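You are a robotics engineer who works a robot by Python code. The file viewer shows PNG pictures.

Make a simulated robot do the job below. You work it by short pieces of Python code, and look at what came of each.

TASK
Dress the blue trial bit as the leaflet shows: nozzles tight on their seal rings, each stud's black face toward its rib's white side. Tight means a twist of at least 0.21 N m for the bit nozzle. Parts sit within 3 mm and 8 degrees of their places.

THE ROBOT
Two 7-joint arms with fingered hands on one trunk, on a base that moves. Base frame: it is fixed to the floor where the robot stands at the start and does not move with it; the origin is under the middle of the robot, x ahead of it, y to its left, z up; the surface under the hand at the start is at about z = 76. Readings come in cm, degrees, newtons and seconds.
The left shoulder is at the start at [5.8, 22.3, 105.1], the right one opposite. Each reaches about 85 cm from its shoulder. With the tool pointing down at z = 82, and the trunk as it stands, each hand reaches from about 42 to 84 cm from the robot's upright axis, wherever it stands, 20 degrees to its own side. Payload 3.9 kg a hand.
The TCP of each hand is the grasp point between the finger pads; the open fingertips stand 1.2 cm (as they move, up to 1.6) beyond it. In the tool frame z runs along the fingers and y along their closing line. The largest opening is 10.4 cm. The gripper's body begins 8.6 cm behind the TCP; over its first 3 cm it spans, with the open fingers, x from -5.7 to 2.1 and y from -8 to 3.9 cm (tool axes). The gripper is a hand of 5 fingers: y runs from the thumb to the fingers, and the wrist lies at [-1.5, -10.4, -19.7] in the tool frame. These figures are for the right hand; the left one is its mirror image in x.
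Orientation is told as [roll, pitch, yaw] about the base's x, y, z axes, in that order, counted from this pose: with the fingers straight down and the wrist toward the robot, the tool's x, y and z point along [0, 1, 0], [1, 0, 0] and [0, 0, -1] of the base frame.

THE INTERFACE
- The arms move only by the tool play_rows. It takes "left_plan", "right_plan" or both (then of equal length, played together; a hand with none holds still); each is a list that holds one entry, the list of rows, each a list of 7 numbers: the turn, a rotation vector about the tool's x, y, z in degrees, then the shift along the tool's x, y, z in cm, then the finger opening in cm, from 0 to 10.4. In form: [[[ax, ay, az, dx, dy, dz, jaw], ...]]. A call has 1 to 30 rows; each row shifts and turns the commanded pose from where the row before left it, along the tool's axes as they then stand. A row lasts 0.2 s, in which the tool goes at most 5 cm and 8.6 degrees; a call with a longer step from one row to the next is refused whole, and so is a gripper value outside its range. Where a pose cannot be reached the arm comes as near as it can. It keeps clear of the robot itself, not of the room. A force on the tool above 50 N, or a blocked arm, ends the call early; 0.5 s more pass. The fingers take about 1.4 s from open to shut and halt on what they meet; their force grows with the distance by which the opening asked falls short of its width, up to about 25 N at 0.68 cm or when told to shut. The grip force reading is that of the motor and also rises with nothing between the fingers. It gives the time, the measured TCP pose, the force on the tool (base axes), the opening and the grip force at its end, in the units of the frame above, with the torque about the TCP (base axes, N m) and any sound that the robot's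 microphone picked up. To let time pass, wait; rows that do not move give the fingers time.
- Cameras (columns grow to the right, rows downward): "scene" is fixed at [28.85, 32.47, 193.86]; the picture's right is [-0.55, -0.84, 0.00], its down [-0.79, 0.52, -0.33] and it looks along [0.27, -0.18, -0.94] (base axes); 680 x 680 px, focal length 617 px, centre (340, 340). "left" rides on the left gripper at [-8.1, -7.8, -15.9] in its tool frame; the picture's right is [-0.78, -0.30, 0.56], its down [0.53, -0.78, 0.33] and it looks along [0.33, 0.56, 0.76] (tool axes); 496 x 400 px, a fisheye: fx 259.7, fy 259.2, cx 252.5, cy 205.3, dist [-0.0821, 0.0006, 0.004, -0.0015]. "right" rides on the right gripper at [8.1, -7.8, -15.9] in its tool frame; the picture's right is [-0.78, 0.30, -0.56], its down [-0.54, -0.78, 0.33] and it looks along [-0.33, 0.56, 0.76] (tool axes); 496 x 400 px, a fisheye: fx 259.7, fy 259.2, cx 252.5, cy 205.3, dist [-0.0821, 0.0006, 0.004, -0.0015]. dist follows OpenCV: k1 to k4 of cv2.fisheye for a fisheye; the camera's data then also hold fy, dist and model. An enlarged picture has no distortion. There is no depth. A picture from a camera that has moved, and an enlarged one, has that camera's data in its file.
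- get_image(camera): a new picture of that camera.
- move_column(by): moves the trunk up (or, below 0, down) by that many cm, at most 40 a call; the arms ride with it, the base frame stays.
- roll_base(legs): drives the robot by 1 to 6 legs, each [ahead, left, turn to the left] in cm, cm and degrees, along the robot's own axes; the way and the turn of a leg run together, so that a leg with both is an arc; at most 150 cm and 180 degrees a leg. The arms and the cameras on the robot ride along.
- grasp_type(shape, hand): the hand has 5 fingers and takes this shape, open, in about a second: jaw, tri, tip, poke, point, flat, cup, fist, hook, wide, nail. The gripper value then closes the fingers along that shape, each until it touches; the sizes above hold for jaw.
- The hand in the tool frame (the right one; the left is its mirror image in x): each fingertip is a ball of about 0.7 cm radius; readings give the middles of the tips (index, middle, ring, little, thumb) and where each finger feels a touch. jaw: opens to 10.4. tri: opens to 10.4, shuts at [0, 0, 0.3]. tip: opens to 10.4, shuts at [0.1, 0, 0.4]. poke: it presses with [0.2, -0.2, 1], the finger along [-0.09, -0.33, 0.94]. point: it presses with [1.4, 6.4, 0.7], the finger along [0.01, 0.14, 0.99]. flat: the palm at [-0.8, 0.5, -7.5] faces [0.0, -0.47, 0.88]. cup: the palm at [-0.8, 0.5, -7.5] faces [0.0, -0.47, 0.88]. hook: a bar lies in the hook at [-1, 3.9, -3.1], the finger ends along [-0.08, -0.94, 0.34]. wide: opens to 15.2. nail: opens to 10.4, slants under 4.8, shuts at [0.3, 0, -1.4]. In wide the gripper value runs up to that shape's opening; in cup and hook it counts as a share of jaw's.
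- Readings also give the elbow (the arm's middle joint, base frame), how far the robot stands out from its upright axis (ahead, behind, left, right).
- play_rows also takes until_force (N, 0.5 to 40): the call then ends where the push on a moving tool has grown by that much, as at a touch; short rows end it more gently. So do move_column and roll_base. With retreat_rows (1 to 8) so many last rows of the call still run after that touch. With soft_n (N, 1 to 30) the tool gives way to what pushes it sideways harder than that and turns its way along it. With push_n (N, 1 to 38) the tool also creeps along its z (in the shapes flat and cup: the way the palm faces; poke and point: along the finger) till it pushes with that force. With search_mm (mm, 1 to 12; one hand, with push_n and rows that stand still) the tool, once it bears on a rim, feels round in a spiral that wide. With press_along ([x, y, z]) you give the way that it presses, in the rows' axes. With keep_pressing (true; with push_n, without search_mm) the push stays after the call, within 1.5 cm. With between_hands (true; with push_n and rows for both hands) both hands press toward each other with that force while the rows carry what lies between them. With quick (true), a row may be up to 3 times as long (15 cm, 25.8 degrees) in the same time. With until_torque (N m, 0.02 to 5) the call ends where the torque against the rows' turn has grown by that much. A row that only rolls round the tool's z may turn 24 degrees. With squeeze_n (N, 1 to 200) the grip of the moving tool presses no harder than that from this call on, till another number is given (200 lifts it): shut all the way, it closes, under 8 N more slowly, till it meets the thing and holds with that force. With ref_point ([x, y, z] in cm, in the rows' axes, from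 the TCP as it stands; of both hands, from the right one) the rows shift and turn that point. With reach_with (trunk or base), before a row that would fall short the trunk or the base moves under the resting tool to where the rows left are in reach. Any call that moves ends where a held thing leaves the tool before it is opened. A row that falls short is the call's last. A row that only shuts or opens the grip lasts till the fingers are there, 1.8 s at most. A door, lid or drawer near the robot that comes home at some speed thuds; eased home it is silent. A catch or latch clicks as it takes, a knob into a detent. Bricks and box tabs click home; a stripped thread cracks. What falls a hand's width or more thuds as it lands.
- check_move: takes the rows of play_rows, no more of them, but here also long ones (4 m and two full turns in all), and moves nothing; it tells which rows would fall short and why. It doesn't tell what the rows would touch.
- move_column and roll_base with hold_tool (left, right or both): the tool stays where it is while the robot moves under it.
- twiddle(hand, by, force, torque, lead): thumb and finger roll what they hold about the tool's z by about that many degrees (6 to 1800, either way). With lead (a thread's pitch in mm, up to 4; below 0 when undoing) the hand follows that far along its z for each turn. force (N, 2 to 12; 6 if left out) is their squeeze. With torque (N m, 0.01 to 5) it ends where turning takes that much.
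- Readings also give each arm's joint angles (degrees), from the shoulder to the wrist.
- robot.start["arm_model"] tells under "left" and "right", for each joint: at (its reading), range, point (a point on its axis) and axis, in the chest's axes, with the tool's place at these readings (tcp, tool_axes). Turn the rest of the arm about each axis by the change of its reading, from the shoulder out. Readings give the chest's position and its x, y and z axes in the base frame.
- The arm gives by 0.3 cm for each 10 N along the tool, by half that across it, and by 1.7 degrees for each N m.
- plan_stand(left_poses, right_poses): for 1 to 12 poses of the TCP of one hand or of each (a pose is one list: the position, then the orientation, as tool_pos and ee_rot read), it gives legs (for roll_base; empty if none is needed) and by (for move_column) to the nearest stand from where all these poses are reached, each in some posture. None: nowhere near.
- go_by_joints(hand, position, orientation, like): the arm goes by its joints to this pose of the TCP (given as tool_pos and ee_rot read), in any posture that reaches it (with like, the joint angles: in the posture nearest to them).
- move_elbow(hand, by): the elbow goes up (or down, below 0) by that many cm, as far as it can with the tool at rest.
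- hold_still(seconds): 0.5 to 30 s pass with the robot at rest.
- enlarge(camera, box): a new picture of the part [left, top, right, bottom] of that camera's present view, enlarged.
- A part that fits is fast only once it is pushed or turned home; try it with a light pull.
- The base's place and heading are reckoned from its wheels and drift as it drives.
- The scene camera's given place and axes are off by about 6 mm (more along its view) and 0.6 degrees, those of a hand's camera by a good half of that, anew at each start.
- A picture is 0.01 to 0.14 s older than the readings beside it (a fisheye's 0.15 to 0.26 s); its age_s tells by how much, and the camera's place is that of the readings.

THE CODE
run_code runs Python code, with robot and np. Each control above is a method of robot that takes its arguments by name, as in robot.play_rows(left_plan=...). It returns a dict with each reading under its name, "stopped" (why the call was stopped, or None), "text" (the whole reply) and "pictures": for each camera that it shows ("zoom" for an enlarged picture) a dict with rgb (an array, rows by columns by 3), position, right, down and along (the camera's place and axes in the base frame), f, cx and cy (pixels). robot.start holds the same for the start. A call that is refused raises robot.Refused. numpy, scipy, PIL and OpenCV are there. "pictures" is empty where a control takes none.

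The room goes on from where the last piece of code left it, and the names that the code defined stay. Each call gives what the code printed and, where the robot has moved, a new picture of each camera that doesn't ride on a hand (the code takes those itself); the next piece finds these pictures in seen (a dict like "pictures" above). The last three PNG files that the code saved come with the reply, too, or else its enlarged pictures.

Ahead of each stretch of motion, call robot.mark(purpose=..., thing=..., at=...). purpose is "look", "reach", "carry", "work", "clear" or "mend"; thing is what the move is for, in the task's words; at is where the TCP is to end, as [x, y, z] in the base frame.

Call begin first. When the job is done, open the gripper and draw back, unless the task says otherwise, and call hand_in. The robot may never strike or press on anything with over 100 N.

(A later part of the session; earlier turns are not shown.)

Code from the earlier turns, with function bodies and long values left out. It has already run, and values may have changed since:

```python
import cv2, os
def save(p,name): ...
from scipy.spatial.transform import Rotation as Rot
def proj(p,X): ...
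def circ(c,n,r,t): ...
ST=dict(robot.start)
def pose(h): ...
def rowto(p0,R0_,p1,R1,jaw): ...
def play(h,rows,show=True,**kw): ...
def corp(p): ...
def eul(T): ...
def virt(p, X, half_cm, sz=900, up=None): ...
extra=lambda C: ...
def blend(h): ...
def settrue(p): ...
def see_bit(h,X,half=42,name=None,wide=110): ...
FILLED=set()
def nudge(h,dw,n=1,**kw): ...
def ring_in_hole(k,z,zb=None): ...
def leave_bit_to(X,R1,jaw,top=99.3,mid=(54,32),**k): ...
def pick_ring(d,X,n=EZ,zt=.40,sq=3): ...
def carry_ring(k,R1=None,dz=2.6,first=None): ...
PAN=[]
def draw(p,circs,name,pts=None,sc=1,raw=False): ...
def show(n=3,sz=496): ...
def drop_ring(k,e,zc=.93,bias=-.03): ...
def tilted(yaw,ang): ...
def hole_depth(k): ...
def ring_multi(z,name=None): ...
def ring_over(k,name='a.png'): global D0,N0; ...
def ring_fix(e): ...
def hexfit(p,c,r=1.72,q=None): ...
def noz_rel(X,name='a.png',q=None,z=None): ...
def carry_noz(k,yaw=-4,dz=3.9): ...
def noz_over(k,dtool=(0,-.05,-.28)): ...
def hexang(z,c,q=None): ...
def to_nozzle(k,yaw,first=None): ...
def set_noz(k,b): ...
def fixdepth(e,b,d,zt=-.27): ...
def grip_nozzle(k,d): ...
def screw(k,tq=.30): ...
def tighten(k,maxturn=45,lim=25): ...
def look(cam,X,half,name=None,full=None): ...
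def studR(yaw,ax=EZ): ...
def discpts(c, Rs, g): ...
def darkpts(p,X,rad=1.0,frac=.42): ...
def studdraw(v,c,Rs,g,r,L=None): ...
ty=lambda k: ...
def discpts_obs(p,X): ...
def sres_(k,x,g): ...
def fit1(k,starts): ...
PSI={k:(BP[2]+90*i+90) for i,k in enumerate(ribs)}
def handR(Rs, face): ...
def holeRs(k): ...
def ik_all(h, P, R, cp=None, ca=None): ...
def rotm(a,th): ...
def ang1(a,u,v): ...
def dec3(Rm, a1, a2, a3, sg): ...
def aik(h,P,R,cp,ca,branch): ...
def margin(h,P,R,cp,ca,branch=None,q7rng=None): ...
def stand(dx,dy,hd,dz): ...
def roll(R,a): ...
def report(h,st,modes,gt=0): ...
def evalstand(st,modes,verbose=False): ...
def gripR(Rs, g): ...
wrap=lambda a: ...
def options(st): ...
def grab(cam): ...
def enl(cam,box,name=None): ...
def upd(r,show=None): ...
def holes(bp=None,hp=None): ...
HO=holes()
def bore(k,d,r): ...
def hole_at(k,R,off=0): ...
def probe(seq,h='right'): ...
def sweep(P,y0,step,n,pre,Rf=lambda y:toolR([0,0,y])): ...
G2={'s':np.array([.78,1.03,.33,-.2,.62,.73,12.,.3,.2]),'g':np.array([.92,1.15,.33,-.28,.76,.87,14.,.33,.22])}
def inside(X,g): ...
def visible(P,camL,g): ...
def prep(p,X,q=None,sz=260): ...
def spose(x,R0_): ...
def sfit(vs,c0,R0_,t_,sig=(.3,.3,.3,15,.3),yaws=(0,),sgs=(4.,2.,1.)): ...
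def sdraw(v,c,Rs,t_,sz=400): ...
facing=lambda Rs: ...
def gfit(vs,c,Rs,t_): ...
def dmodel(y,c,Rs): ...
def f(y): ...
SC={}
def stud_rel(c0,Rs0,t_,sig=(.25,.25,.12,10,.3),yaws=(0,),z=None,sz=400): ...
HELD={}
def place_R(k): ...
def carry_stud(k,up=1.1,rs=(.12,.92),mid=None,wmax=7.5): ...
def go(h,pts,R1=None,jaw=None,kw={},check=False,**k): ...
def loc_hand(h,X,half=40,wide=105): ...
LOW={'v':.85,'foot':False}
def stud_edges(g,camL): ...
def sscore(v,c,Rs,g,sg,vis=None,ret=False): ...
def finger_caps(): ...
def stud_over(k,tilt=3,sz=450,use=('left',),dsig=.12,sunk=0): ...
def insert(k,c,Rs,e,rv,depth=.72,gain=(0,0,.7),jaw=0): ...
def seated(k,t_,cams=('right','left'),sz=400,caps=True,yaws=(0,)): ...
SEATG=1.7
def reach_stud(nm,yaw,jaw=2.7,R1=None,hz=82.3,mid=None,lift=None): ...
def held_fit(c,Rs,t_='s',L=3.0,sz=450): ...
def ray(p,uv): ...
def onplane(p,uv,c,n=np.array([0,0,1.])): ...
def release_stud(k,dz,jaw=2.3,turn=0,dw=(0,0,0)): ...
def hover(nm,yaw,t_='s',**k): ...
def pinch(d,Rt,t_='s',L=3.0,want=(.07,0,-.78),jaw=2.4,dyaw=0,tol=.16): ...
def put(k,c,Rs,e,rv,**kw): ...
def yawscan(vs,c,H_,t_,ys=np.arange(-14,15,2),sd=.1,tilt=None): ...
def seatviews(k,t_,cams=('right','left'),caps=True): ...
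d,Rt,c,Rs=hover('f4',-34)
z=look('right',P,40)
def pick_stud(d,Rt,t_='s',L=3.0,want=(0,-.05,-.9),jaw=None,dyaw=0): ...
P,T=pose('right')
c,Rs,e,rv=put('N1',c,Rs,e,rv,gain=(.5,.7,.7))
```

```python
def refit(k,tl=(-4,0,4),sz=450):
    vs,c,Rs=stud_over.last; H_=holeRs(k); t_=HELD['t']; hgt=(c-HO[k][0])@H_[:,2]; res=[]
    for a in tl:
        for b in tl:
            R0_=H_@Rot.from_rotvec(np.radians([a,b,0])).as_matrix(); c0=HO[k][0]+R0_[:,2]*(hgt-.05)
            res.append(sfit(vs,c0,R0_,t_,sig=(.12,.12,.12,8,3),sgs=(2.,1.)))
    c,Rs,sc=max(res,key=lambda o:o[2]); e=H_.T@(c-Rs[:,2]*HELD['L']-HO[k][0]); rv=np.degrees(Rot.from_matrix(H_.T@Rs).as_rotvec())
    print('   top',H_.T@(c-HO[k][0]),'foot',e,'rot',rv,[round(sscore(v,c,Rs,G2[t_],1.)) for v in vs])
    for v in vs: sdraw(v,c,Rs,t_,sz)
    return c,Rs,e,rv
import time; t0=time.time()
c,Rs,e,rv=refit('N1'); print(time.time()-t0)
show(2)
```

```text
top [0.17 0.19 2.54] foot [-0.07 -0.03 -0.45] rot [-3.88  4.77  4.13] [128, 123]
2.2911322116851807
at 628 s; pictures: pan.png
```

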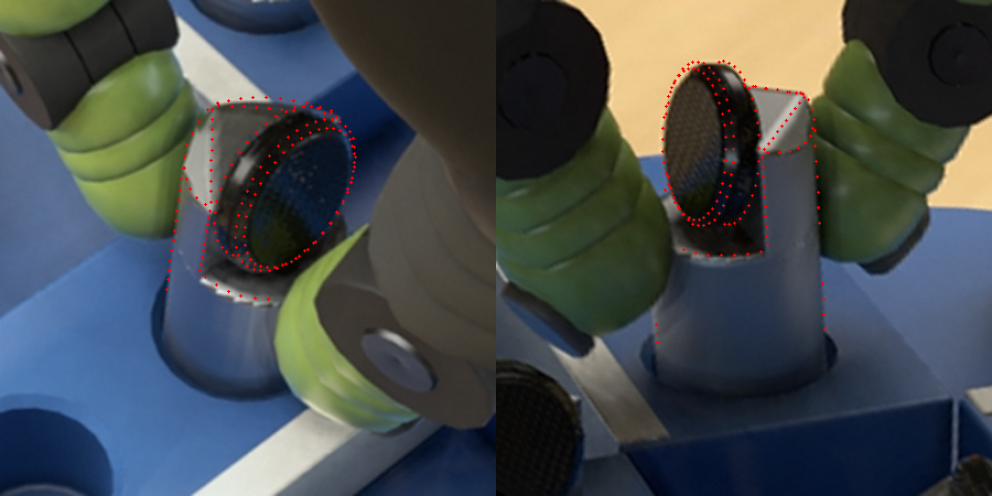

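```python
def straighten(k,c,Rs,rv,gain=(.8,.8,.7),dz=.12,n=2):
    P,T=pose('right'); H_=holeRs(k); m=c-Rs[:,2]*((c-HO[k][0])@H_[:,2]); w=H_@np.radians(-rv*np.array(gain)); rows=[]; p,R=P,T
    sh=(HO[k][0]-m); sh-=H_[:,2]*(sh@H_[:,2])
    for i in range(1,n+1):
        u=i/n; dR=Rot.from_rotvec(w*u).as_matrix(); pn=m+sh*u+dR@(P-m)-H_[:,2]*dz*u; Rn=dR@T
        rows.append([float(x) for x in rowto(p,R,pn,Rn,0)]); p,R=pn,Rn
    robot.mark(purpose='carry',thing='stud',at=list(p))
    HELD.update(d=T.T@(c-P),R=T.T@Rs)
    return play('right',rows,until_force=4)
straighten('N1',c,Rs,rv,gain=(.8,.6,.7))
stud_over('N1'); PAN.clear()
c,Rs,e,rv=refit('N1',tl=(-3,3))
show(2)
```

```text
right t 628.7 pos [60.53, 6.63, 96.41] rot [-3.4, 0.7, -137.7] F [0.3, 0.6, -1.3] T [0.01, -0.02, 0.02] open 1.42 gf 4.7
    right_touch: [[0.08, 0.76, 0.29], -, -, -, [-0.16, -0.96, 0.33]]
   loc [-0.18  0.03  0.42  0.08  0.11  0.19] n [42, 12] 188 res 0.6
   TCP [60.2   6.71 96.3 ] [  -3.51    0.71 -137.24] stud in tool [-0.11 -0.22 -1.06] score [129, 118] 
   foot in hole axes [-0.07 -0.01 -0.59] rot [ 0.2  -0.6   1.47]
   top [-0.14  0.01  2.39] foot [-0.01 -0.21 -0.6 ] rot [-4.27 -2.32  3.25] [130, 125]
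at 629 s; pictures: scene, pan.png
```

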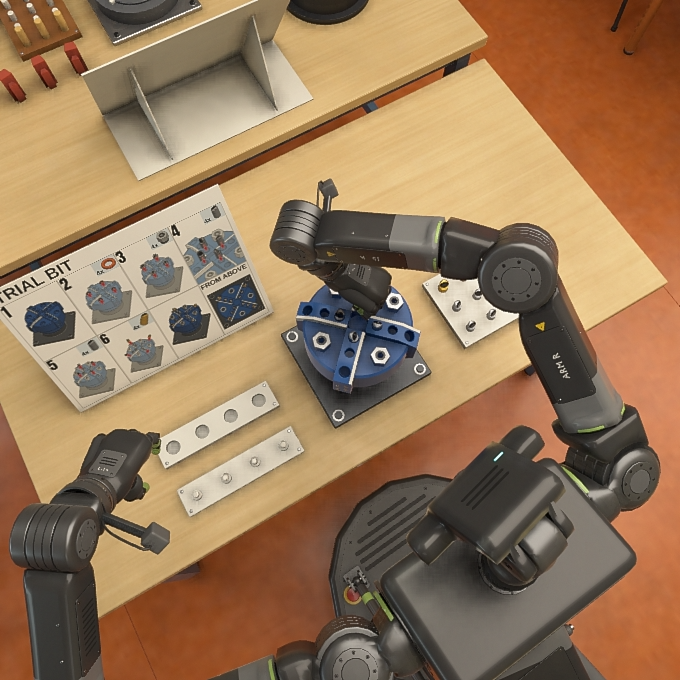

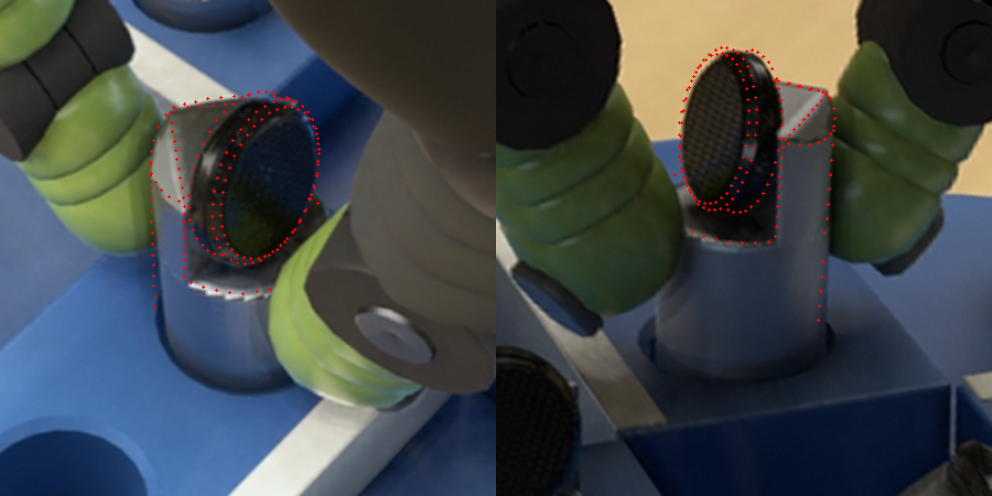

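```python
def release_stud(k,dz=0,jaw=2.3,turn=0,dw=(0,0,0)):
    P,T=pose('right'); robot.mark(purpose='clear',thing='stud',at=list(P))
    s_=T.T@(np.array(dw,float)-HO[k][1]*dz); rv=T.T@HO[k][1]*turn; first=[[float(x) for x in np.r_[rv,s_,0]]] if (dz or turn or any(dw)) else []
    play('right',first+[[0,0,0,0,0,0,j] for j in (jaw-1,jaw-.5,jaw)]); FILLED.add(k)
release_stud('N1')
seated('N1','s'); PAN.clear()
vs,c0,H_=seatviews('N1','s')
print(yawscan(vs,c0,H_,'s'))
show(2)
```

```text
right t 630.2 pos [60.51, 6.65, 96.43] rot [-3.4, 0.6, -137.7] F [0.1, 0.6, -0.2] T [0.04, -0.03, 0.01] open 2.44 gf 0.0
    right_mean force: [0.18, 0.04, -0.14]
   loc [-0.01  0.21  0.11  0.12  0.07  0.17] n [39, 12] 147 res 0.41
    N1 top in hole axes [ 0.   -0.03  1.46] rot [-0.09  0.81  7.08] [117, 110]
   loc [-0.03  0.21  0.07  0.13  0.08  0.16] n [43, 10] 140 res 0.43
    -14:106 -12:105 -10:107 -8:108 -6:110 -4:114 -2:112 0:117 2:116 4:113 6:117 8:115 10:115 12:112 14:110
    -14:74 -12:81 -10:82 -8:85 -6:92 -4:94 -2:103 0:110 2:110 4:112 6:115 8:106 10:103 12:100 14:102
6
at 630 s; pictures: scene, pan.png
```

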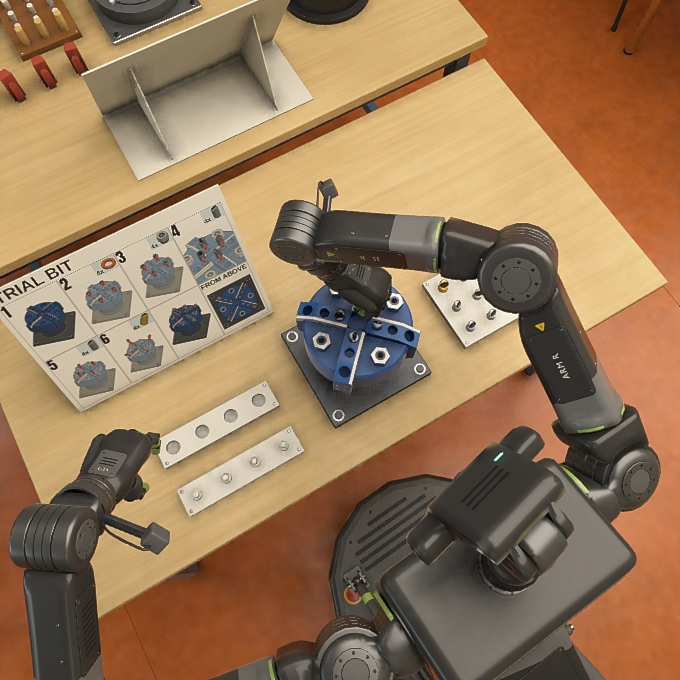

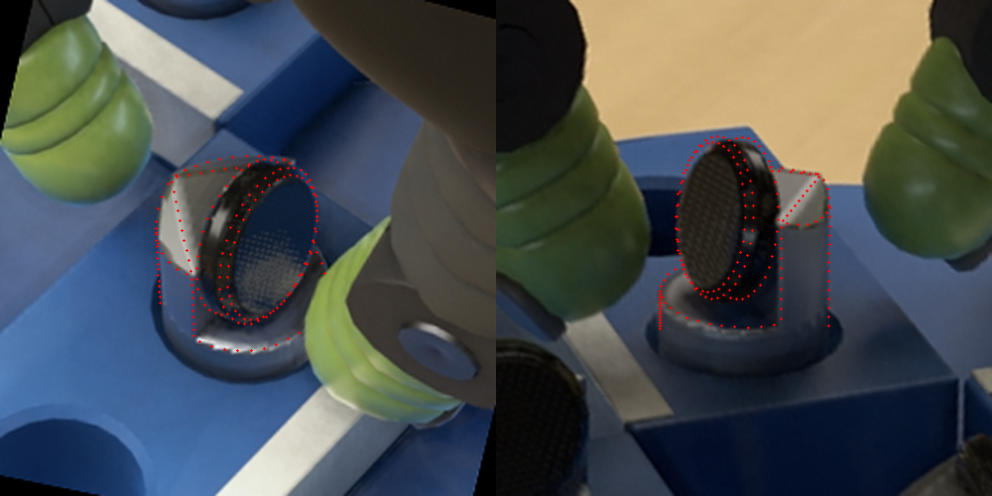

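```python
def bigviews(k,t_,cams=('right','left'),half=1.3,sz=700):
    H_=holeRs(k); c0=HO[k][0]+H_[:,2]*{'s':1.47,'g':SEATG}[t_]; X=c0-H_[:,2]*.3; out=[]
    for cm in cams:
        z=look('scene',X,6) if cm=='scene' else loc_hand(cm,X,22 if cm=='right' else 9)
        v=virt(z,X,half,sz); v['rgb']=(255*(v['rgb']/255.)**.7).astype(np.uint8); out.append(v)
    save(np.hstack([v['rgb'] for v in out]),'a.png'); return out,c0
BV,c0=bigviews('N1','s')
def vplane(v,uv,c,n=np.array([0,0,1.])):
    d=v['along']+v['right']*(uv[0]-v['cx'])/v['f']+v['down']*(uv[1]-v['cy'])/v['f']; o=v['position']; return o+d*((c-o)@n)/(d@n)
```

```text
loc [-0.03  0.21  0.08  0.12  0.08  0.16] n [40, 9] 137 res 0.38
at 630 s; pictures: a.png
```

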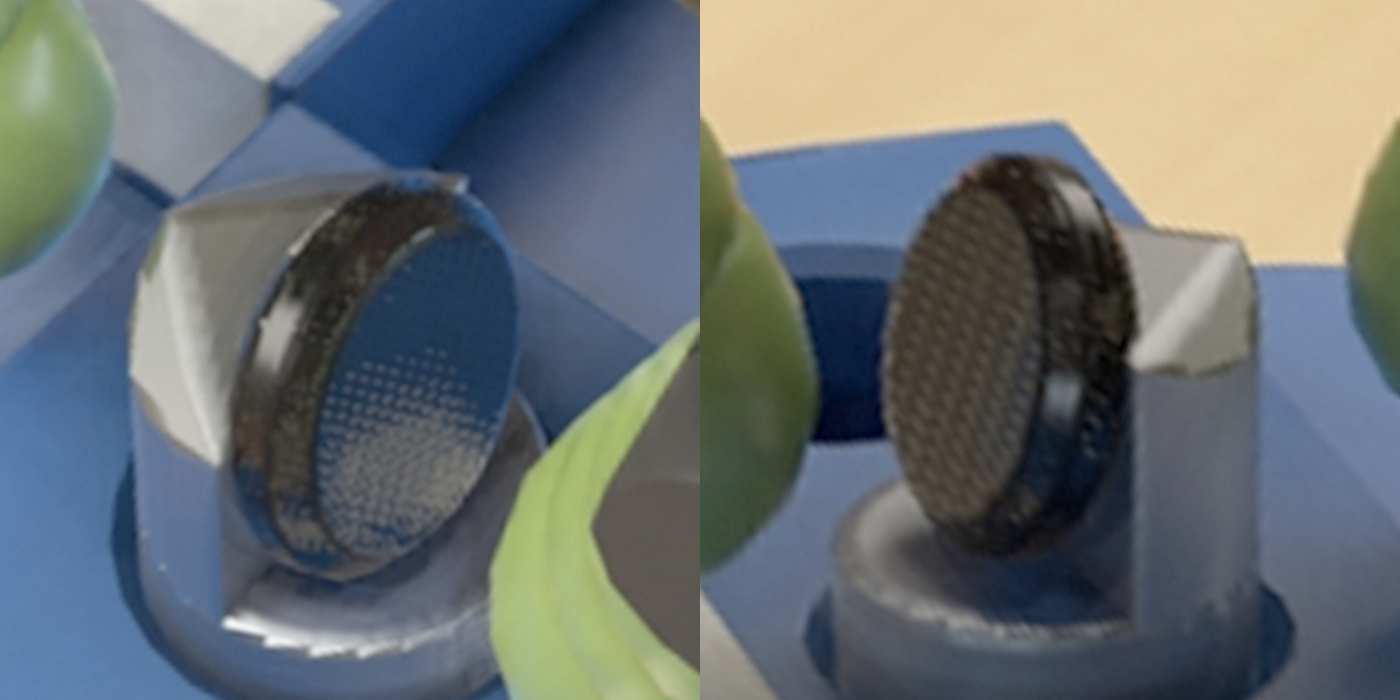

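```python
A,B,C=[vplane(BV[0],u,c0) for u in ((168,212),(220,467),(465,176))]
m=(B+C)/2-A; print(np.degrees(np.arctan2(m[1],m[0]))%360, (np.degrees(np.arctan2(*(B-C)[1::-1]))+90)%180, np.linalg.norm(B-C))
dd=BV[1]['position']-c0; al=np.degrees(np.arctan2(dd[1],dd[0])); print(al,al+np.degrees(np.arcsin(87.5/212.5))-90, PSI)
```

```text
44.901438293088574 47.284449414470835 1.5908128197775542
112.24454655431084 46.56028572548732 {'N': np.float64(41.22797517063739), 'W': np.float64(131.2279751706374), 'S': np.float64(221.2279751706374), 'E': np.float64(311.22797517063736)}
at 630 s; pictures: none, as the robot has not moved
```

```python
loc_hand('right',c0,40); P,T=pose('right'); d=T.T@(c0-P); print(d)
def trim(k,t_,deg,jaw=2.3,sq=4,want=(0,-.15,None)):
    H_=holeRs(k); c0=HO[k][0]+H_[:,2]*{'s':1.47,'g':SEATG}[t_]; P,T=pose('right'); d=T.T@(c0-H_[:,2]*.35-P)
    robot.mark(purpose='mend',thing='stud',at=list(P))
    sh=[float(d[0]-want[0]),float(d[1]-want[1]),0]; print('shift',sh)
    play('right',[[0,0,0]+sh+[jaw-.3],[0,0,0,0,0,0,0]],squeeze_n=sq)
    P,T=pose('right'); dR=Rot.from_rotvec(H_[:,2]*np.radians(deg)).as_matrix(); m=P+T@np.array([want[0],want[1],.3])
    play('right',[[float(x) for x in rowto(P,T,m+dR@(P-m),dR@T,0)]])
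    vs,c0,H_=seatviews(k,t_); print(yawscan(vs,c0,H_,t_))
trim('N1','s',-5,want=(0,.12,None))
show(2)
```

```text
loc [-0.04  0.17  0.06  0.11  0.08  0.14] n [42, 11] 147 res 0.4
[-0.07 -0.26 -0.08]
shift [-0.05217768888667189, -0.3724866428866726, 0]
right t 631.9 pos [60.69, 6.86, 96.49] rot [-3.4, 0.6, -137.6] F [-0.9, -1.3, -0.1] T [-0.02, 0.0, -0.01] open 0.63 gf 4.3
    right_touch: [[-0.03, 0.86, 0.54], -, -, -, [0.11, -0.3, 0.41]]
right t 632.6 pos [60.72, 6.85, 96.5] rot [-3.4, 0.7, -142.5] F [-1.8, -1.5, 1.8] T [0.0, 0.0, -0.01] open 0.31 gf 4.5
    right_touch: [[0.03, 0.85, 0.47], -, -, -, [0.15, -0.31, 0.5]]
   loc [-0.01  0.17  0.23  0.06  0.04 -0.  ] n [39, 7] 165 res 0.41
    -14:80 -12:83 -10:82 -8:83 -6:86 -4:89 -2:92 0:92 2:89 4:96 6:95 8:91 10:90 12:86 14:83
    -14:71 -12:71 -10:75 -8:77 -6:78 -4:79 -2:83 0:84 2:83 4:84 6:83 8:80 10:80 12:78 14:76
4
at 633 s; pictures: scene, pan.png
```

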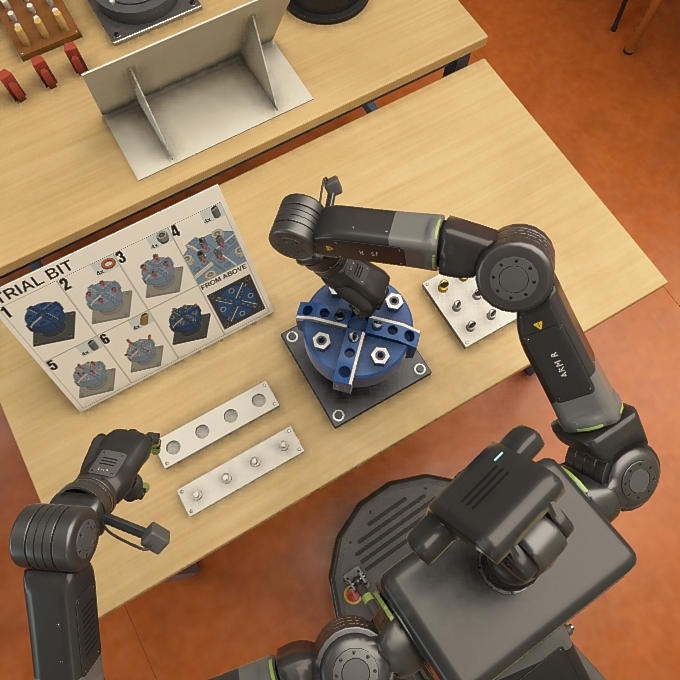

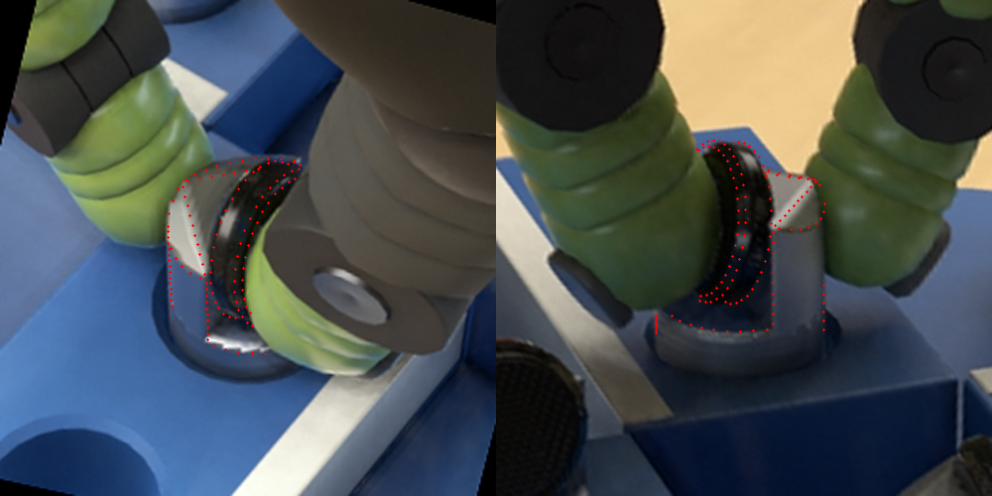

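```python
BV,c0=bigviews('N1','s')
```

```text
loc [-0.01  0.17  0.21  0.06  0.05  0.  ] n [39, 6] 165 res 0.41
at 633 s; pictures: a.png
```

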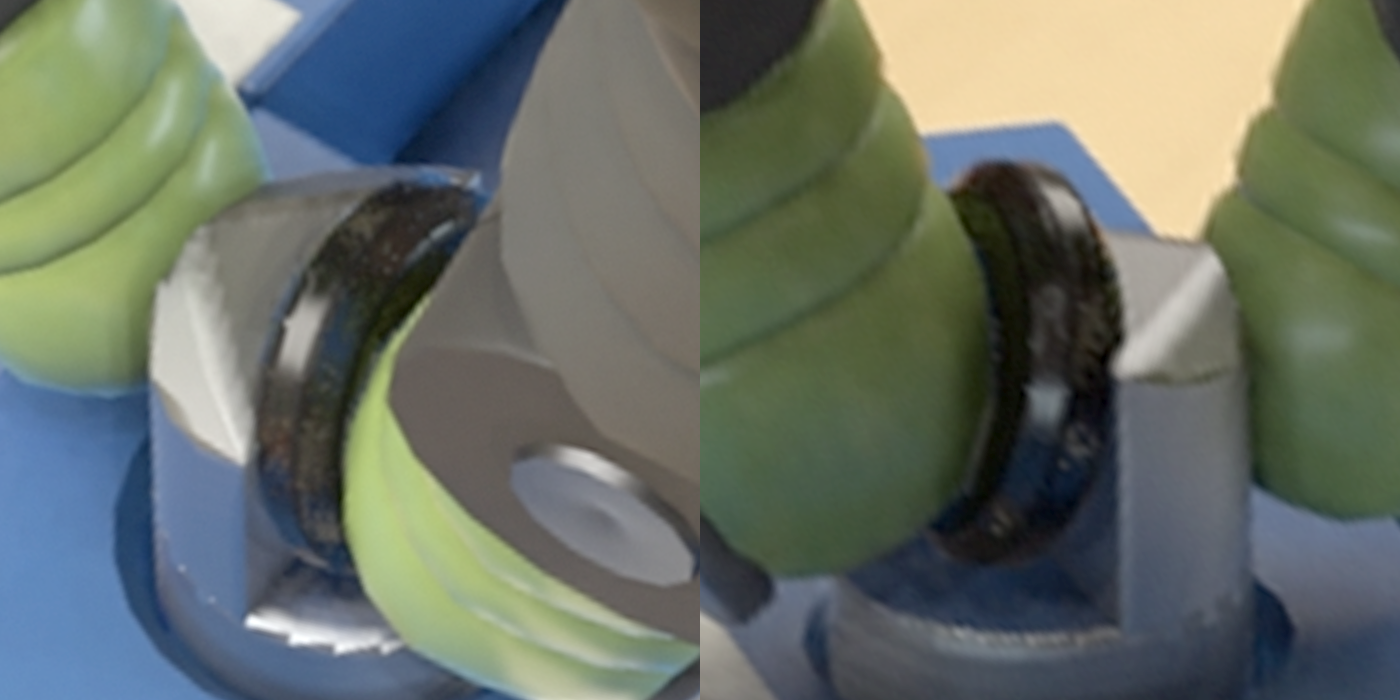

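```python
play('right',[[0,0,0,0,.17,0,0],[0,0,3,0,0,0,0]])
BV,c0=bigviews('N1','s')
```

```text
right t 633.2 pos [60.65, 6.82, 96.51] rot [-3.4, 0.6, -145.1] F [-0.8, 0.7, 0.4] T [-0.02, 0.01, 0.01] open 0.28 gf 4.1
    right_touch: [[0.1, 0.72, 0.48], -, -, -, [0.12, -0.3, 0.52]]
   loc [-0.3   0.31  1.26 -0.02  0.15  0.28] n [37, 7] 149 res 0.43
at 633 s; pictures: scene, a.png
```

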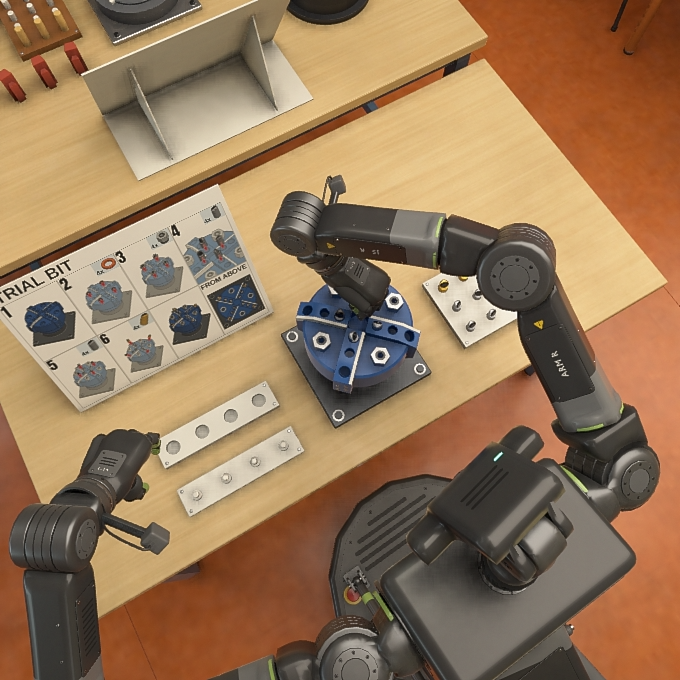

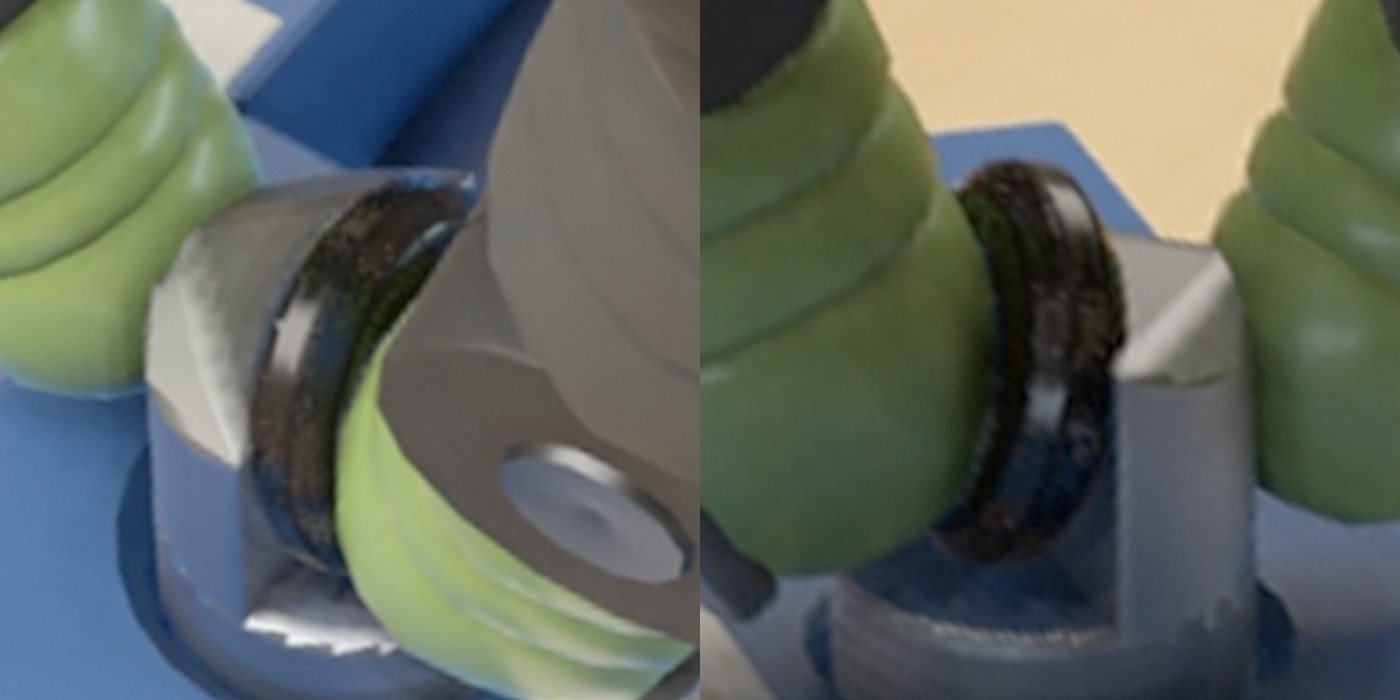

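```python
robot.mark(purpose='clear',thing='stud',at=list(pose('right')[0]))
play('right',[[0,0,0,0,0,0,j] for j in (.9,1.6,2.3)])
BV,c0=bigviews('N1','s')
```

```text
right t 635.2 pos [60.66, 6.85, 96.63] rot [-3.3, 0.6, -145.2] F [0.2, -0.4, 0.2] T [0.03, 0.03, -0.01] open 2.35 gf 0.1
    right_mean force: [-0.22, 0.2, 0.25]
   loc [0.05 0.16 0.01 0.05 0.01 0.21] n [36, 7] 146 res 0.45
at 635 s; pictures: scene, a.png
```

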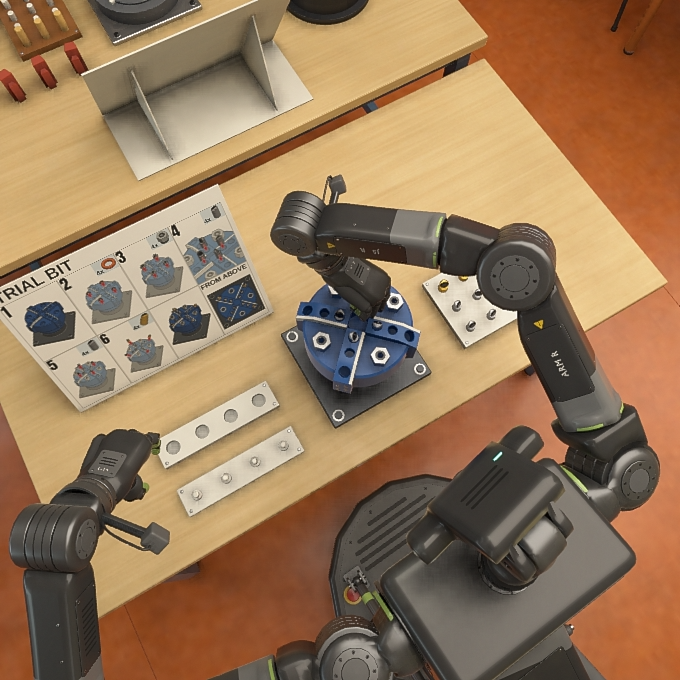

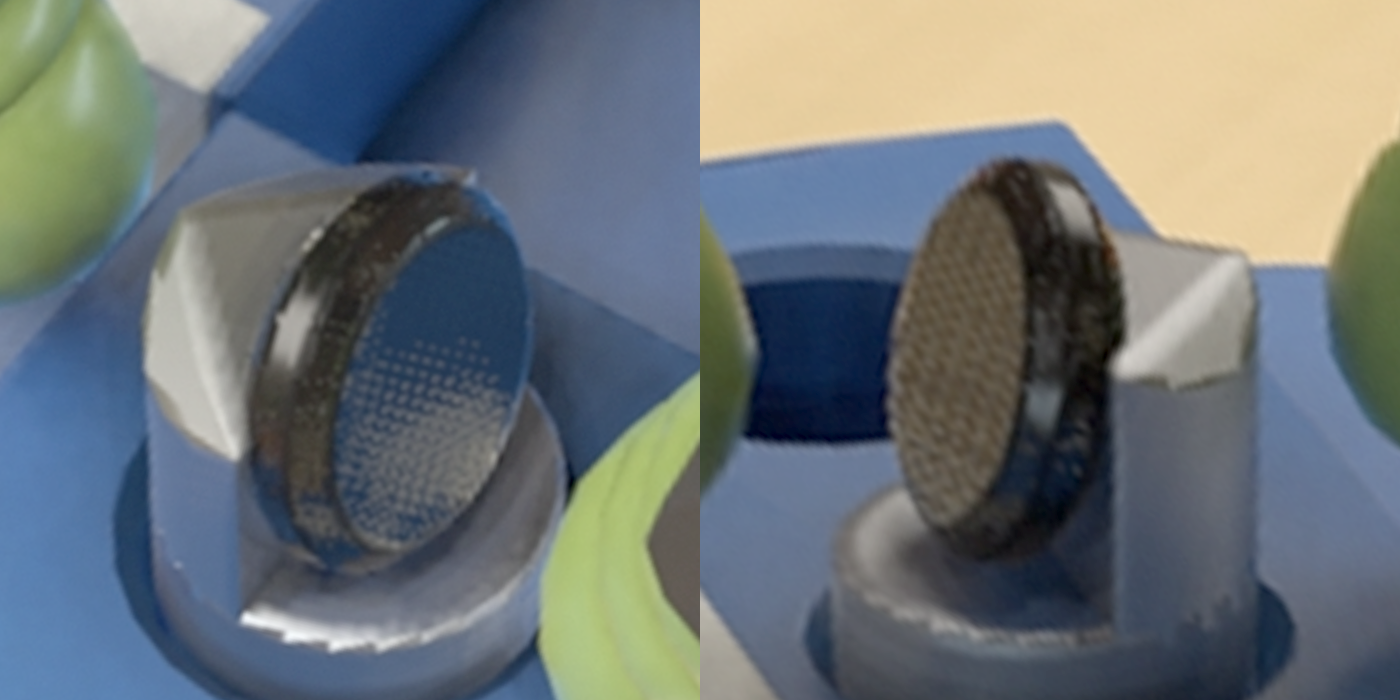

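```python
d,Rt,c,Rs=hover('m2',-33,jaw=2.6)
seated('N1','s',cams=('scene',),caps=False)
show(2)
```

```text
right t 640.9 pos [54.68, -18.01, 82.27] rot [0.0, 0.4, -33.4] F [-0.6, -0.8, 0.5] T [-0.03, -0.02, -0.01] open 2.72 gf 0.0
   rows 27 err [-0.07  0.06 -0.03] [ 0.22  0.33 -0.4 ] q [128.8, 74.6, -125.8, 133.0, -127.6, 80.8, -83.7]
   stud [ 54.6  -17.87  79.8 ] facing 138.3 axis [ 0. -0.  1.] score 136.4 in tool [0.08 0.   2.43]
    N1 top in hole axes [0.03 0.03 1.47] rot [ 0.76  1.34 -0.53] [122]
at 641 s; pictures: scene, pan.png
```

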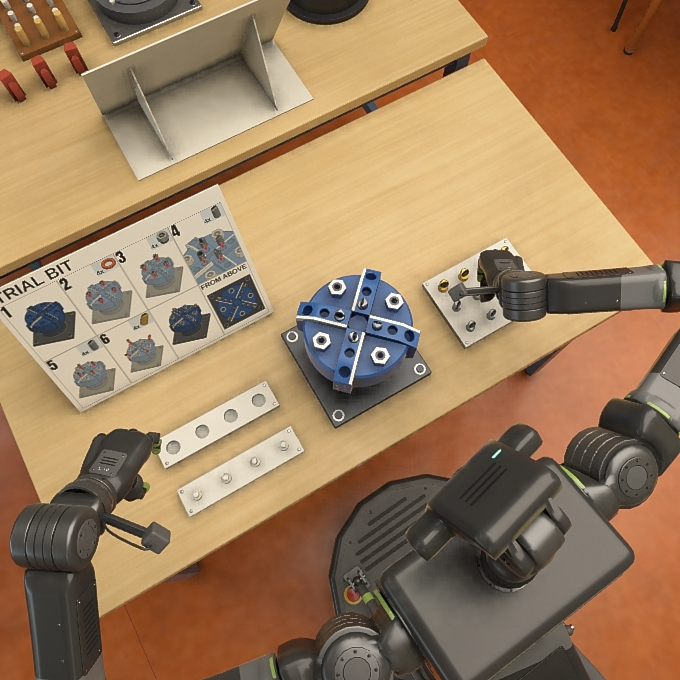

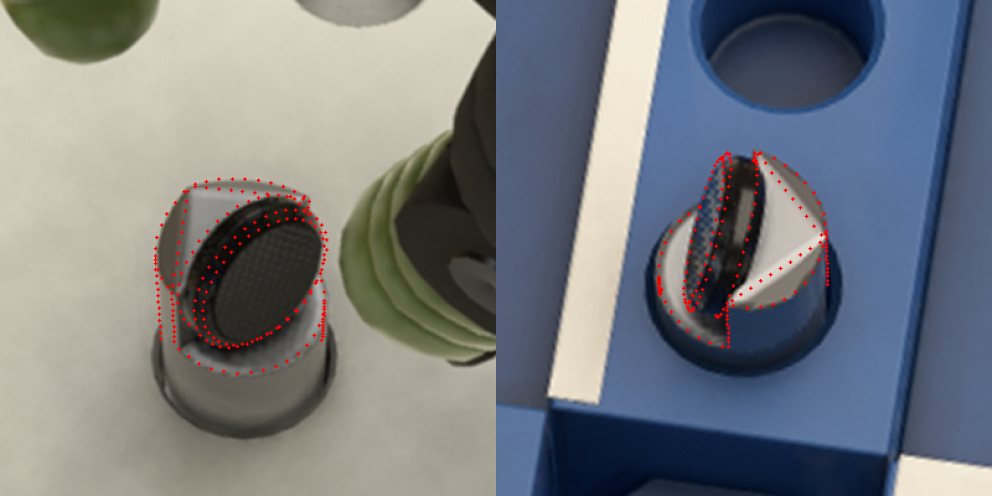

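```python
def bigdraw(vs,c,Rs,g,name='a.png'):
    ims=[]
    for v in vs:
        im=v['rgb'].copy()
        for u in sscore(v,c,Rs,g,1.,ret=True)[1]: cv2.circle(im,(int(u[0]),int(u[1])),2,(255,0,0),-1)
        ims.append(im)
    save(np.hstack(ims),name)
LOW.update(v=.4,foot=False)
bigdraw(BV,HO['N1'][0]+[0,0,1.47]+holeRs('N1')@[.02,.02,0],holeRs('N1'),G2['s'])
```

```text
at 641 s; pictures: a.png
```

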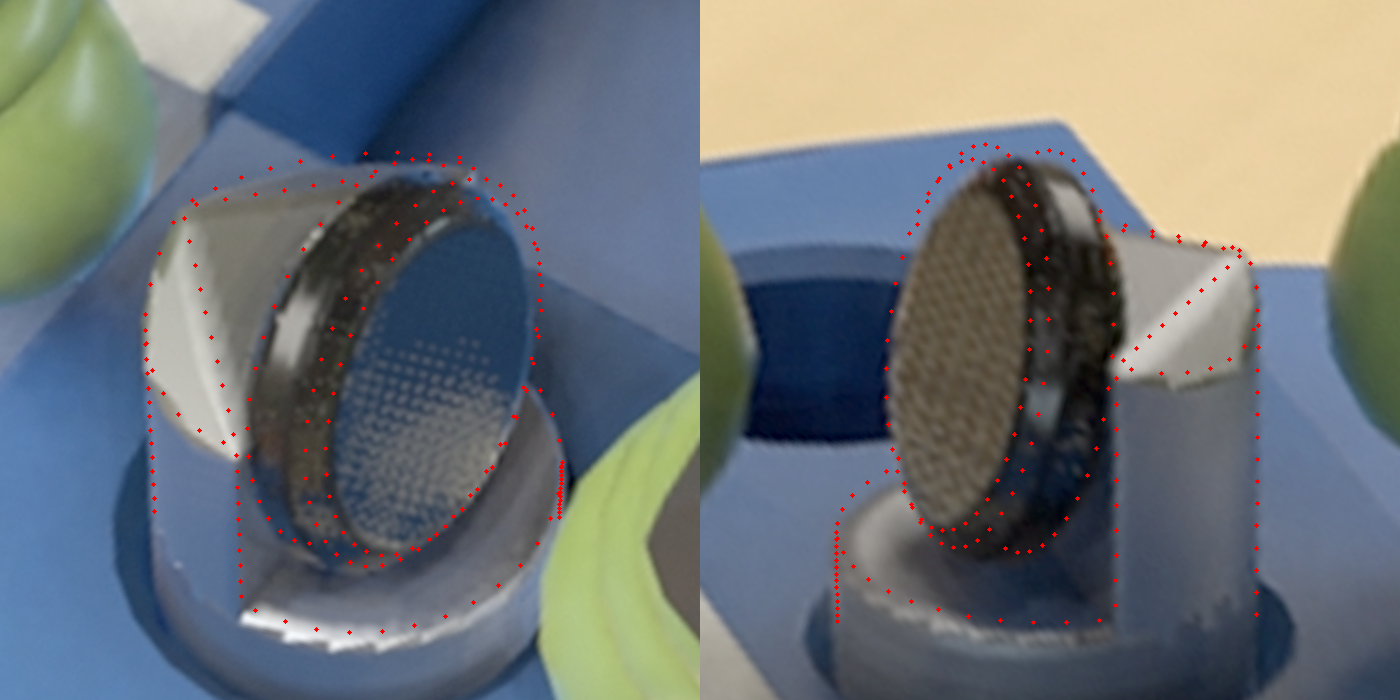

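```python
from scipy.optimize import least_squares
FP=[[(335,430),(345,370),(375,305),(420,245),(470,222),(505,238),(524,290),(527,360),(510,430),(480,485),(440,530),(395,552),(355,535),(337,490)],
    [(193,380),(200,310),(225,240),(260,200),(285,190),(312,210),(324,270),(324,340),(313,420),(290,485),(260,522),(243,527),(215,505),(197,450)]]
SP=[[(248,420),(255,360),(280,280),(320,225),(370,185),(420,172),(470,185),(510,225),(260,490),(300,555),(345,572),(380,570)],
    [(315,158),(350,165),(385,190),(410,235),(424,300),(285,560),(325,552),(250,548),(280,165),(245,200)]]
KP=[[(180,215),(235,460),(242,622),(473,172)],[(543,255),(414,365),(414,630),None]]
tt=np.linspace(0,2*np.pi,240); H_=holeRs('N1')
def resid(x):
    c=HO['N1'][0]+H_@np.r_[x[0],x[1],1.47+x[2]]; Rs=H_@Rot.from_euler('z',x[3],degrees=True).as_matrix(); ff,fu,rf,rk,ro,d1,d2,hb=x[4:12]; out=[]
    n=np.array([np.cos(np.radians(rk)),0,np.sin(np.radians(rk))]); fc=np.array([ff,0,fu])
    for i,v in enumerate(BV):
        W=lambda P:proj(v,c+P@Rs.T)+(x[12:14] if i else 0)
        f=W(circ(fc,n,rf,tt)).astype(np.float32)
        out+=[cv2.pointPolygonTest(f,(float(a),float(b)),True) for a,b in FP[i]]
        hull=cv2.convexHull(np.vstack([f,W(circ(fc-n*d1,n,ro,tt)),W(circ(fc-n*d2,n,ro,tt))]).astype(np.float32))
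        out+=[cv2.pointPolygonTest(hull,(float(a),float(b)),True) for a,b in SP[i]]
        for P,u in zip(([-.785,0,0],[0,-.785,0],[0,-.785,-hb],[0,.785,0]) if i==0 else ([-.785,0,0],[0,.785,0],[0,.785,-hb],[0,0,0]),KP[i]):
            if u: out+=list(W(np.array(P))-u)
    return np.r_[out,x[12:14]*.1]
x0=np.array([0,0,0,0,.35,-.21,.64,15,.75,.1,.25,1.03,0,0.])
s=least_squares(resid,x0,diff_step=None,x_scale=[.01]*3+[1]+[.01]*3+[1]+[.01]*4+[3,3],jac=lambda x:np.stack([(resid(x+e)-resid(x-e))/(2*e.sum()) for e in np.diag([.004]*3+[.4]+[.004]*3+[.4]+[.004]*4+[1,1])],1))
print(np.round(s.x,3),np.sqrt((s.fun**2).mean())); print(np.round(s.fun))
```

```text
[ 0.07 -0.05  0.07  0.48  0.33 -0.24  0.62 15.57  0.74  0.1   0.3   1.07 16.51 26.13] 2.813463271666727
[ 2. -0.  2. -1. -2. -1.  3. -0. -2.  0.  1. -1. -1.  1.  2. -1. -5. -2.  1. -1. -3.  1.  8. -1. -2.  1.  0.  1.  3. -2.  1. -2.  0. -4.  2.  0.  2.
  7.  1. -3.  3.  5.  3. -0. -4. -5. -1.  1. -2.  0.  5. -1. -7. -2.  7.  3. -2. -3. -0. -1.  1.  4.  1.  1.  2.  3.]
at 641 s; pictures: none, as the robot has not moved
```

```python
G2old={k:v.copy() for k,v in G2.items()}
G2['s']=np.array([.785,1.05,.33,-.24,.62,.74,15.5,.30,.16]); G2['g']=G2['s']*1.19; G2['g'][6]=15.5
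LOW.update(v=.85,foot=False)
d,Rt,c,Rs=stud_rel(np.r_[SC['m2'][0][:2],79.84],studR(SC['m2'][1]),'s',yaws=(-5,0,5),sz=496)
for k in ('N1','W1','S1','E1'): seated(k,'s',cams=('scene',),caps=False,yaws=(-4,4))
PAN[:]=[PAN[0],PAN[1],PAN[2]]
show(3)
```

```text
stud [ 54.58 -17.84  79.82] facing 139.6 axis [-0.  0.  1.] score 148.8 in tool [ 0.1  -0.03  2.4 ]
    N1 top in hole axes [0.03 0.01 1.48] rot [ 0.67  0.27 -1.19] [122]
    W1 top in hole axes [ 0.04 -0.    1.55] rot [ 0.09 -2.03 -1.39] [150]
    S1 top in hole axes [ 0.01 -0.03  1.49] rot [-0.12 -0.66 -2.55] [140]
    E1 top in hole axes [-0.03  0.    1.47] rot [-0.59  1.09  5.04] [106]
at 641 s; pictures: pan.png
```

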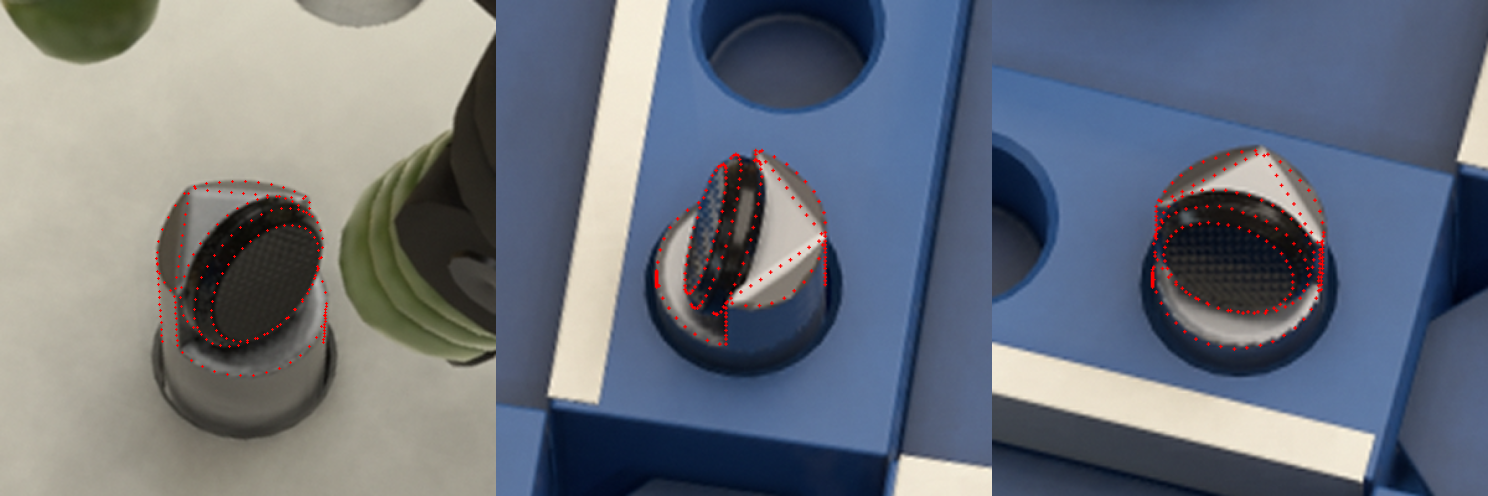

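```python
def topview(cam,k,t_,sz=450,half=1.25,z=None,c0=None,H_=None):
    # picture mapped onto the plane of the stud's top, face pointing down in the picture
    if c0 is None: H_=holeRs(k); c0=HO[k][0]+H_[:,2]*{'s':1.47,'g':SEATG}[t_]
    if z is None: z=look('scene',c0,6) if cam=='scene' else loc_hand(cam,c0,24 if cam=='right' else 9)
    g=(np.mgrid[0:sz,0:sz]+.5-sz/2)/sz*2*half; P=c0+g[0][...,None]*H_[:,0]+g[1][...,None]*H_[:,1]
    uv=(proj(corp(z),P)-.5).astype(np.float32); im=cv2.remap(z['rgb'],uv[...,0],uv[...,1],cv2.INTER_CUBIC); im=(255*(im/255.)**.75).astype(np.uint8)
    for x in range(0,sz,25):
        for y in range(0,sz,25): im[y,x]=im[y,x+1]=im[y+1,x]=im[y+1,x+1]=(255,0,0) if (x%100 or y%100) else (0,255,0)
    return im
save(np.vstack([np.hstack([topview('scene',k,'s',500) for k in ks]) for ks in (('N1','W1'),('S1','E1'))]),'a.png')
```

```text
at 641 s; pictures: a.png
```

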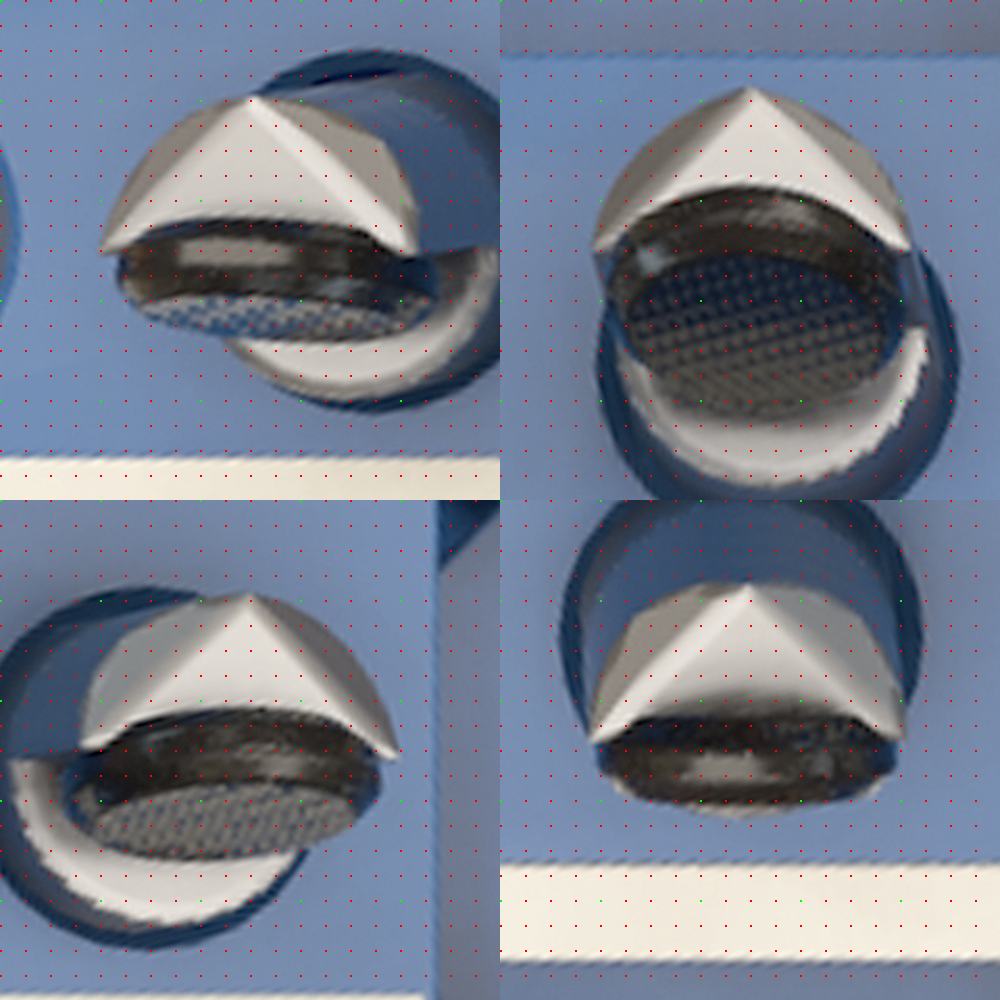

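```python
F=blend('right'); z=look('right',c,24,None,F)
ims=[topview('right',None,'s',500,z=z,c0=c,H_=studR(143))]
for nm in ('m1','f1'): 
    cc=np.r_[SC[nm][0][:2],79.84]; ims.append(topview('scene',None,'s',500,c0=cc,H_=studR(SC[nm][1])))
save(np.hstack(ims),'a.png')
```

```text
at 641 s; pictures: a.png
```

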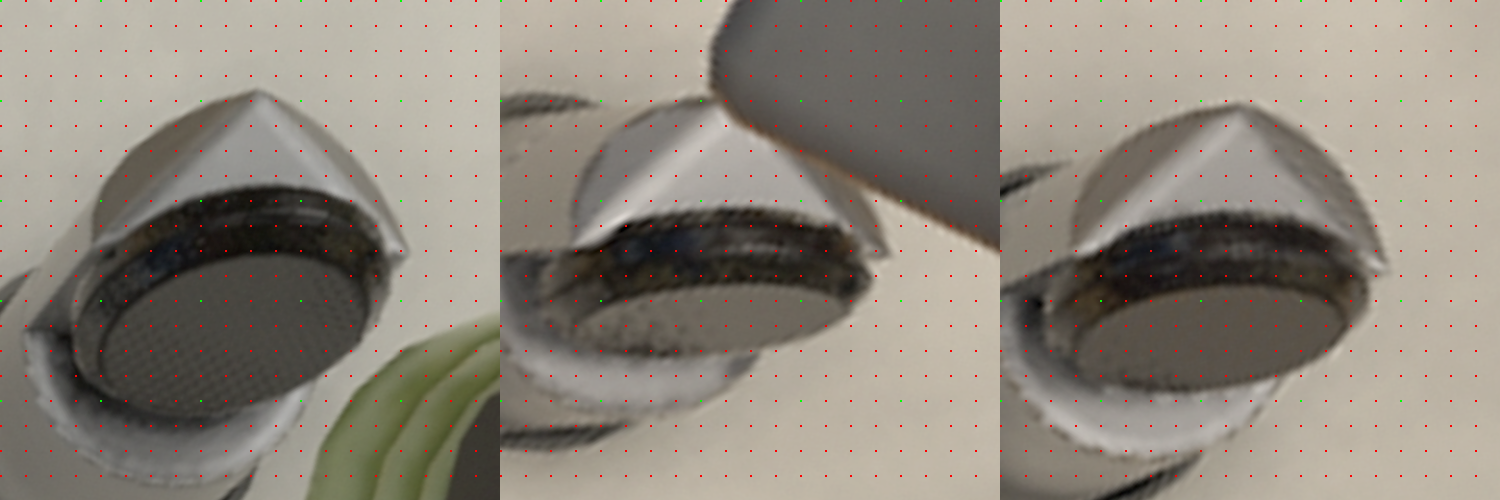

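```python
SC['m1']=(SC['m1'][0],201.6); SC['f1']=(SC['f1'][0],176.4)
P,T=pose('right'); Rt=T.T@studR(141.4)
pinch(d,Rt,want=(0,-.05,-.85),dyaw=-5)
P,T=pose('right'); HELD['R']=T.T@studR(141.4)
z=look('right',P,40); PAN.append(z['rgb'])
show(2)
```

```text
right t 642.8 pos [54.7, -18.02, 79.01] rot [0.1, 0.3, -38.2] F [-0.4, 0.1, -0.4] T [-0.02, 0.0, -0.01] open 2.36 gf 0.1
   rows 5 err [-0.08 -0.18  0.03] [ 0.01 -0.02  0.11] q [121.2, 71.9, -124.2, 131.9, -131.9, 82.0, -75.4]
   stud [ 54.56 -17.83  79.82] facing 139.7 axis [ 0. -0.  1.] score 143.9 in tool [-0.04 -0.05 -0.87]
right t 644.9 pos [54.75, -18.04, 78.97] rot [0.1, 0.3, -38.2] F [-0.3, -0.6, -0.2] T [0.01, 0.02, 0.02] open 1.19 gf 4.4
    right_mean force: [-0.16, 0.09, 0.27] | right_touch: [[0.07, 0.9, 0.42], -, -, -, [-0.18, -0.66, 0.25]]
[-0.04 -0.03 -0.86] [0.14, 1.37, 0.37] [-0.01, -1.17, 0.26]
at 645 s; pictures: scene, pan.png
```

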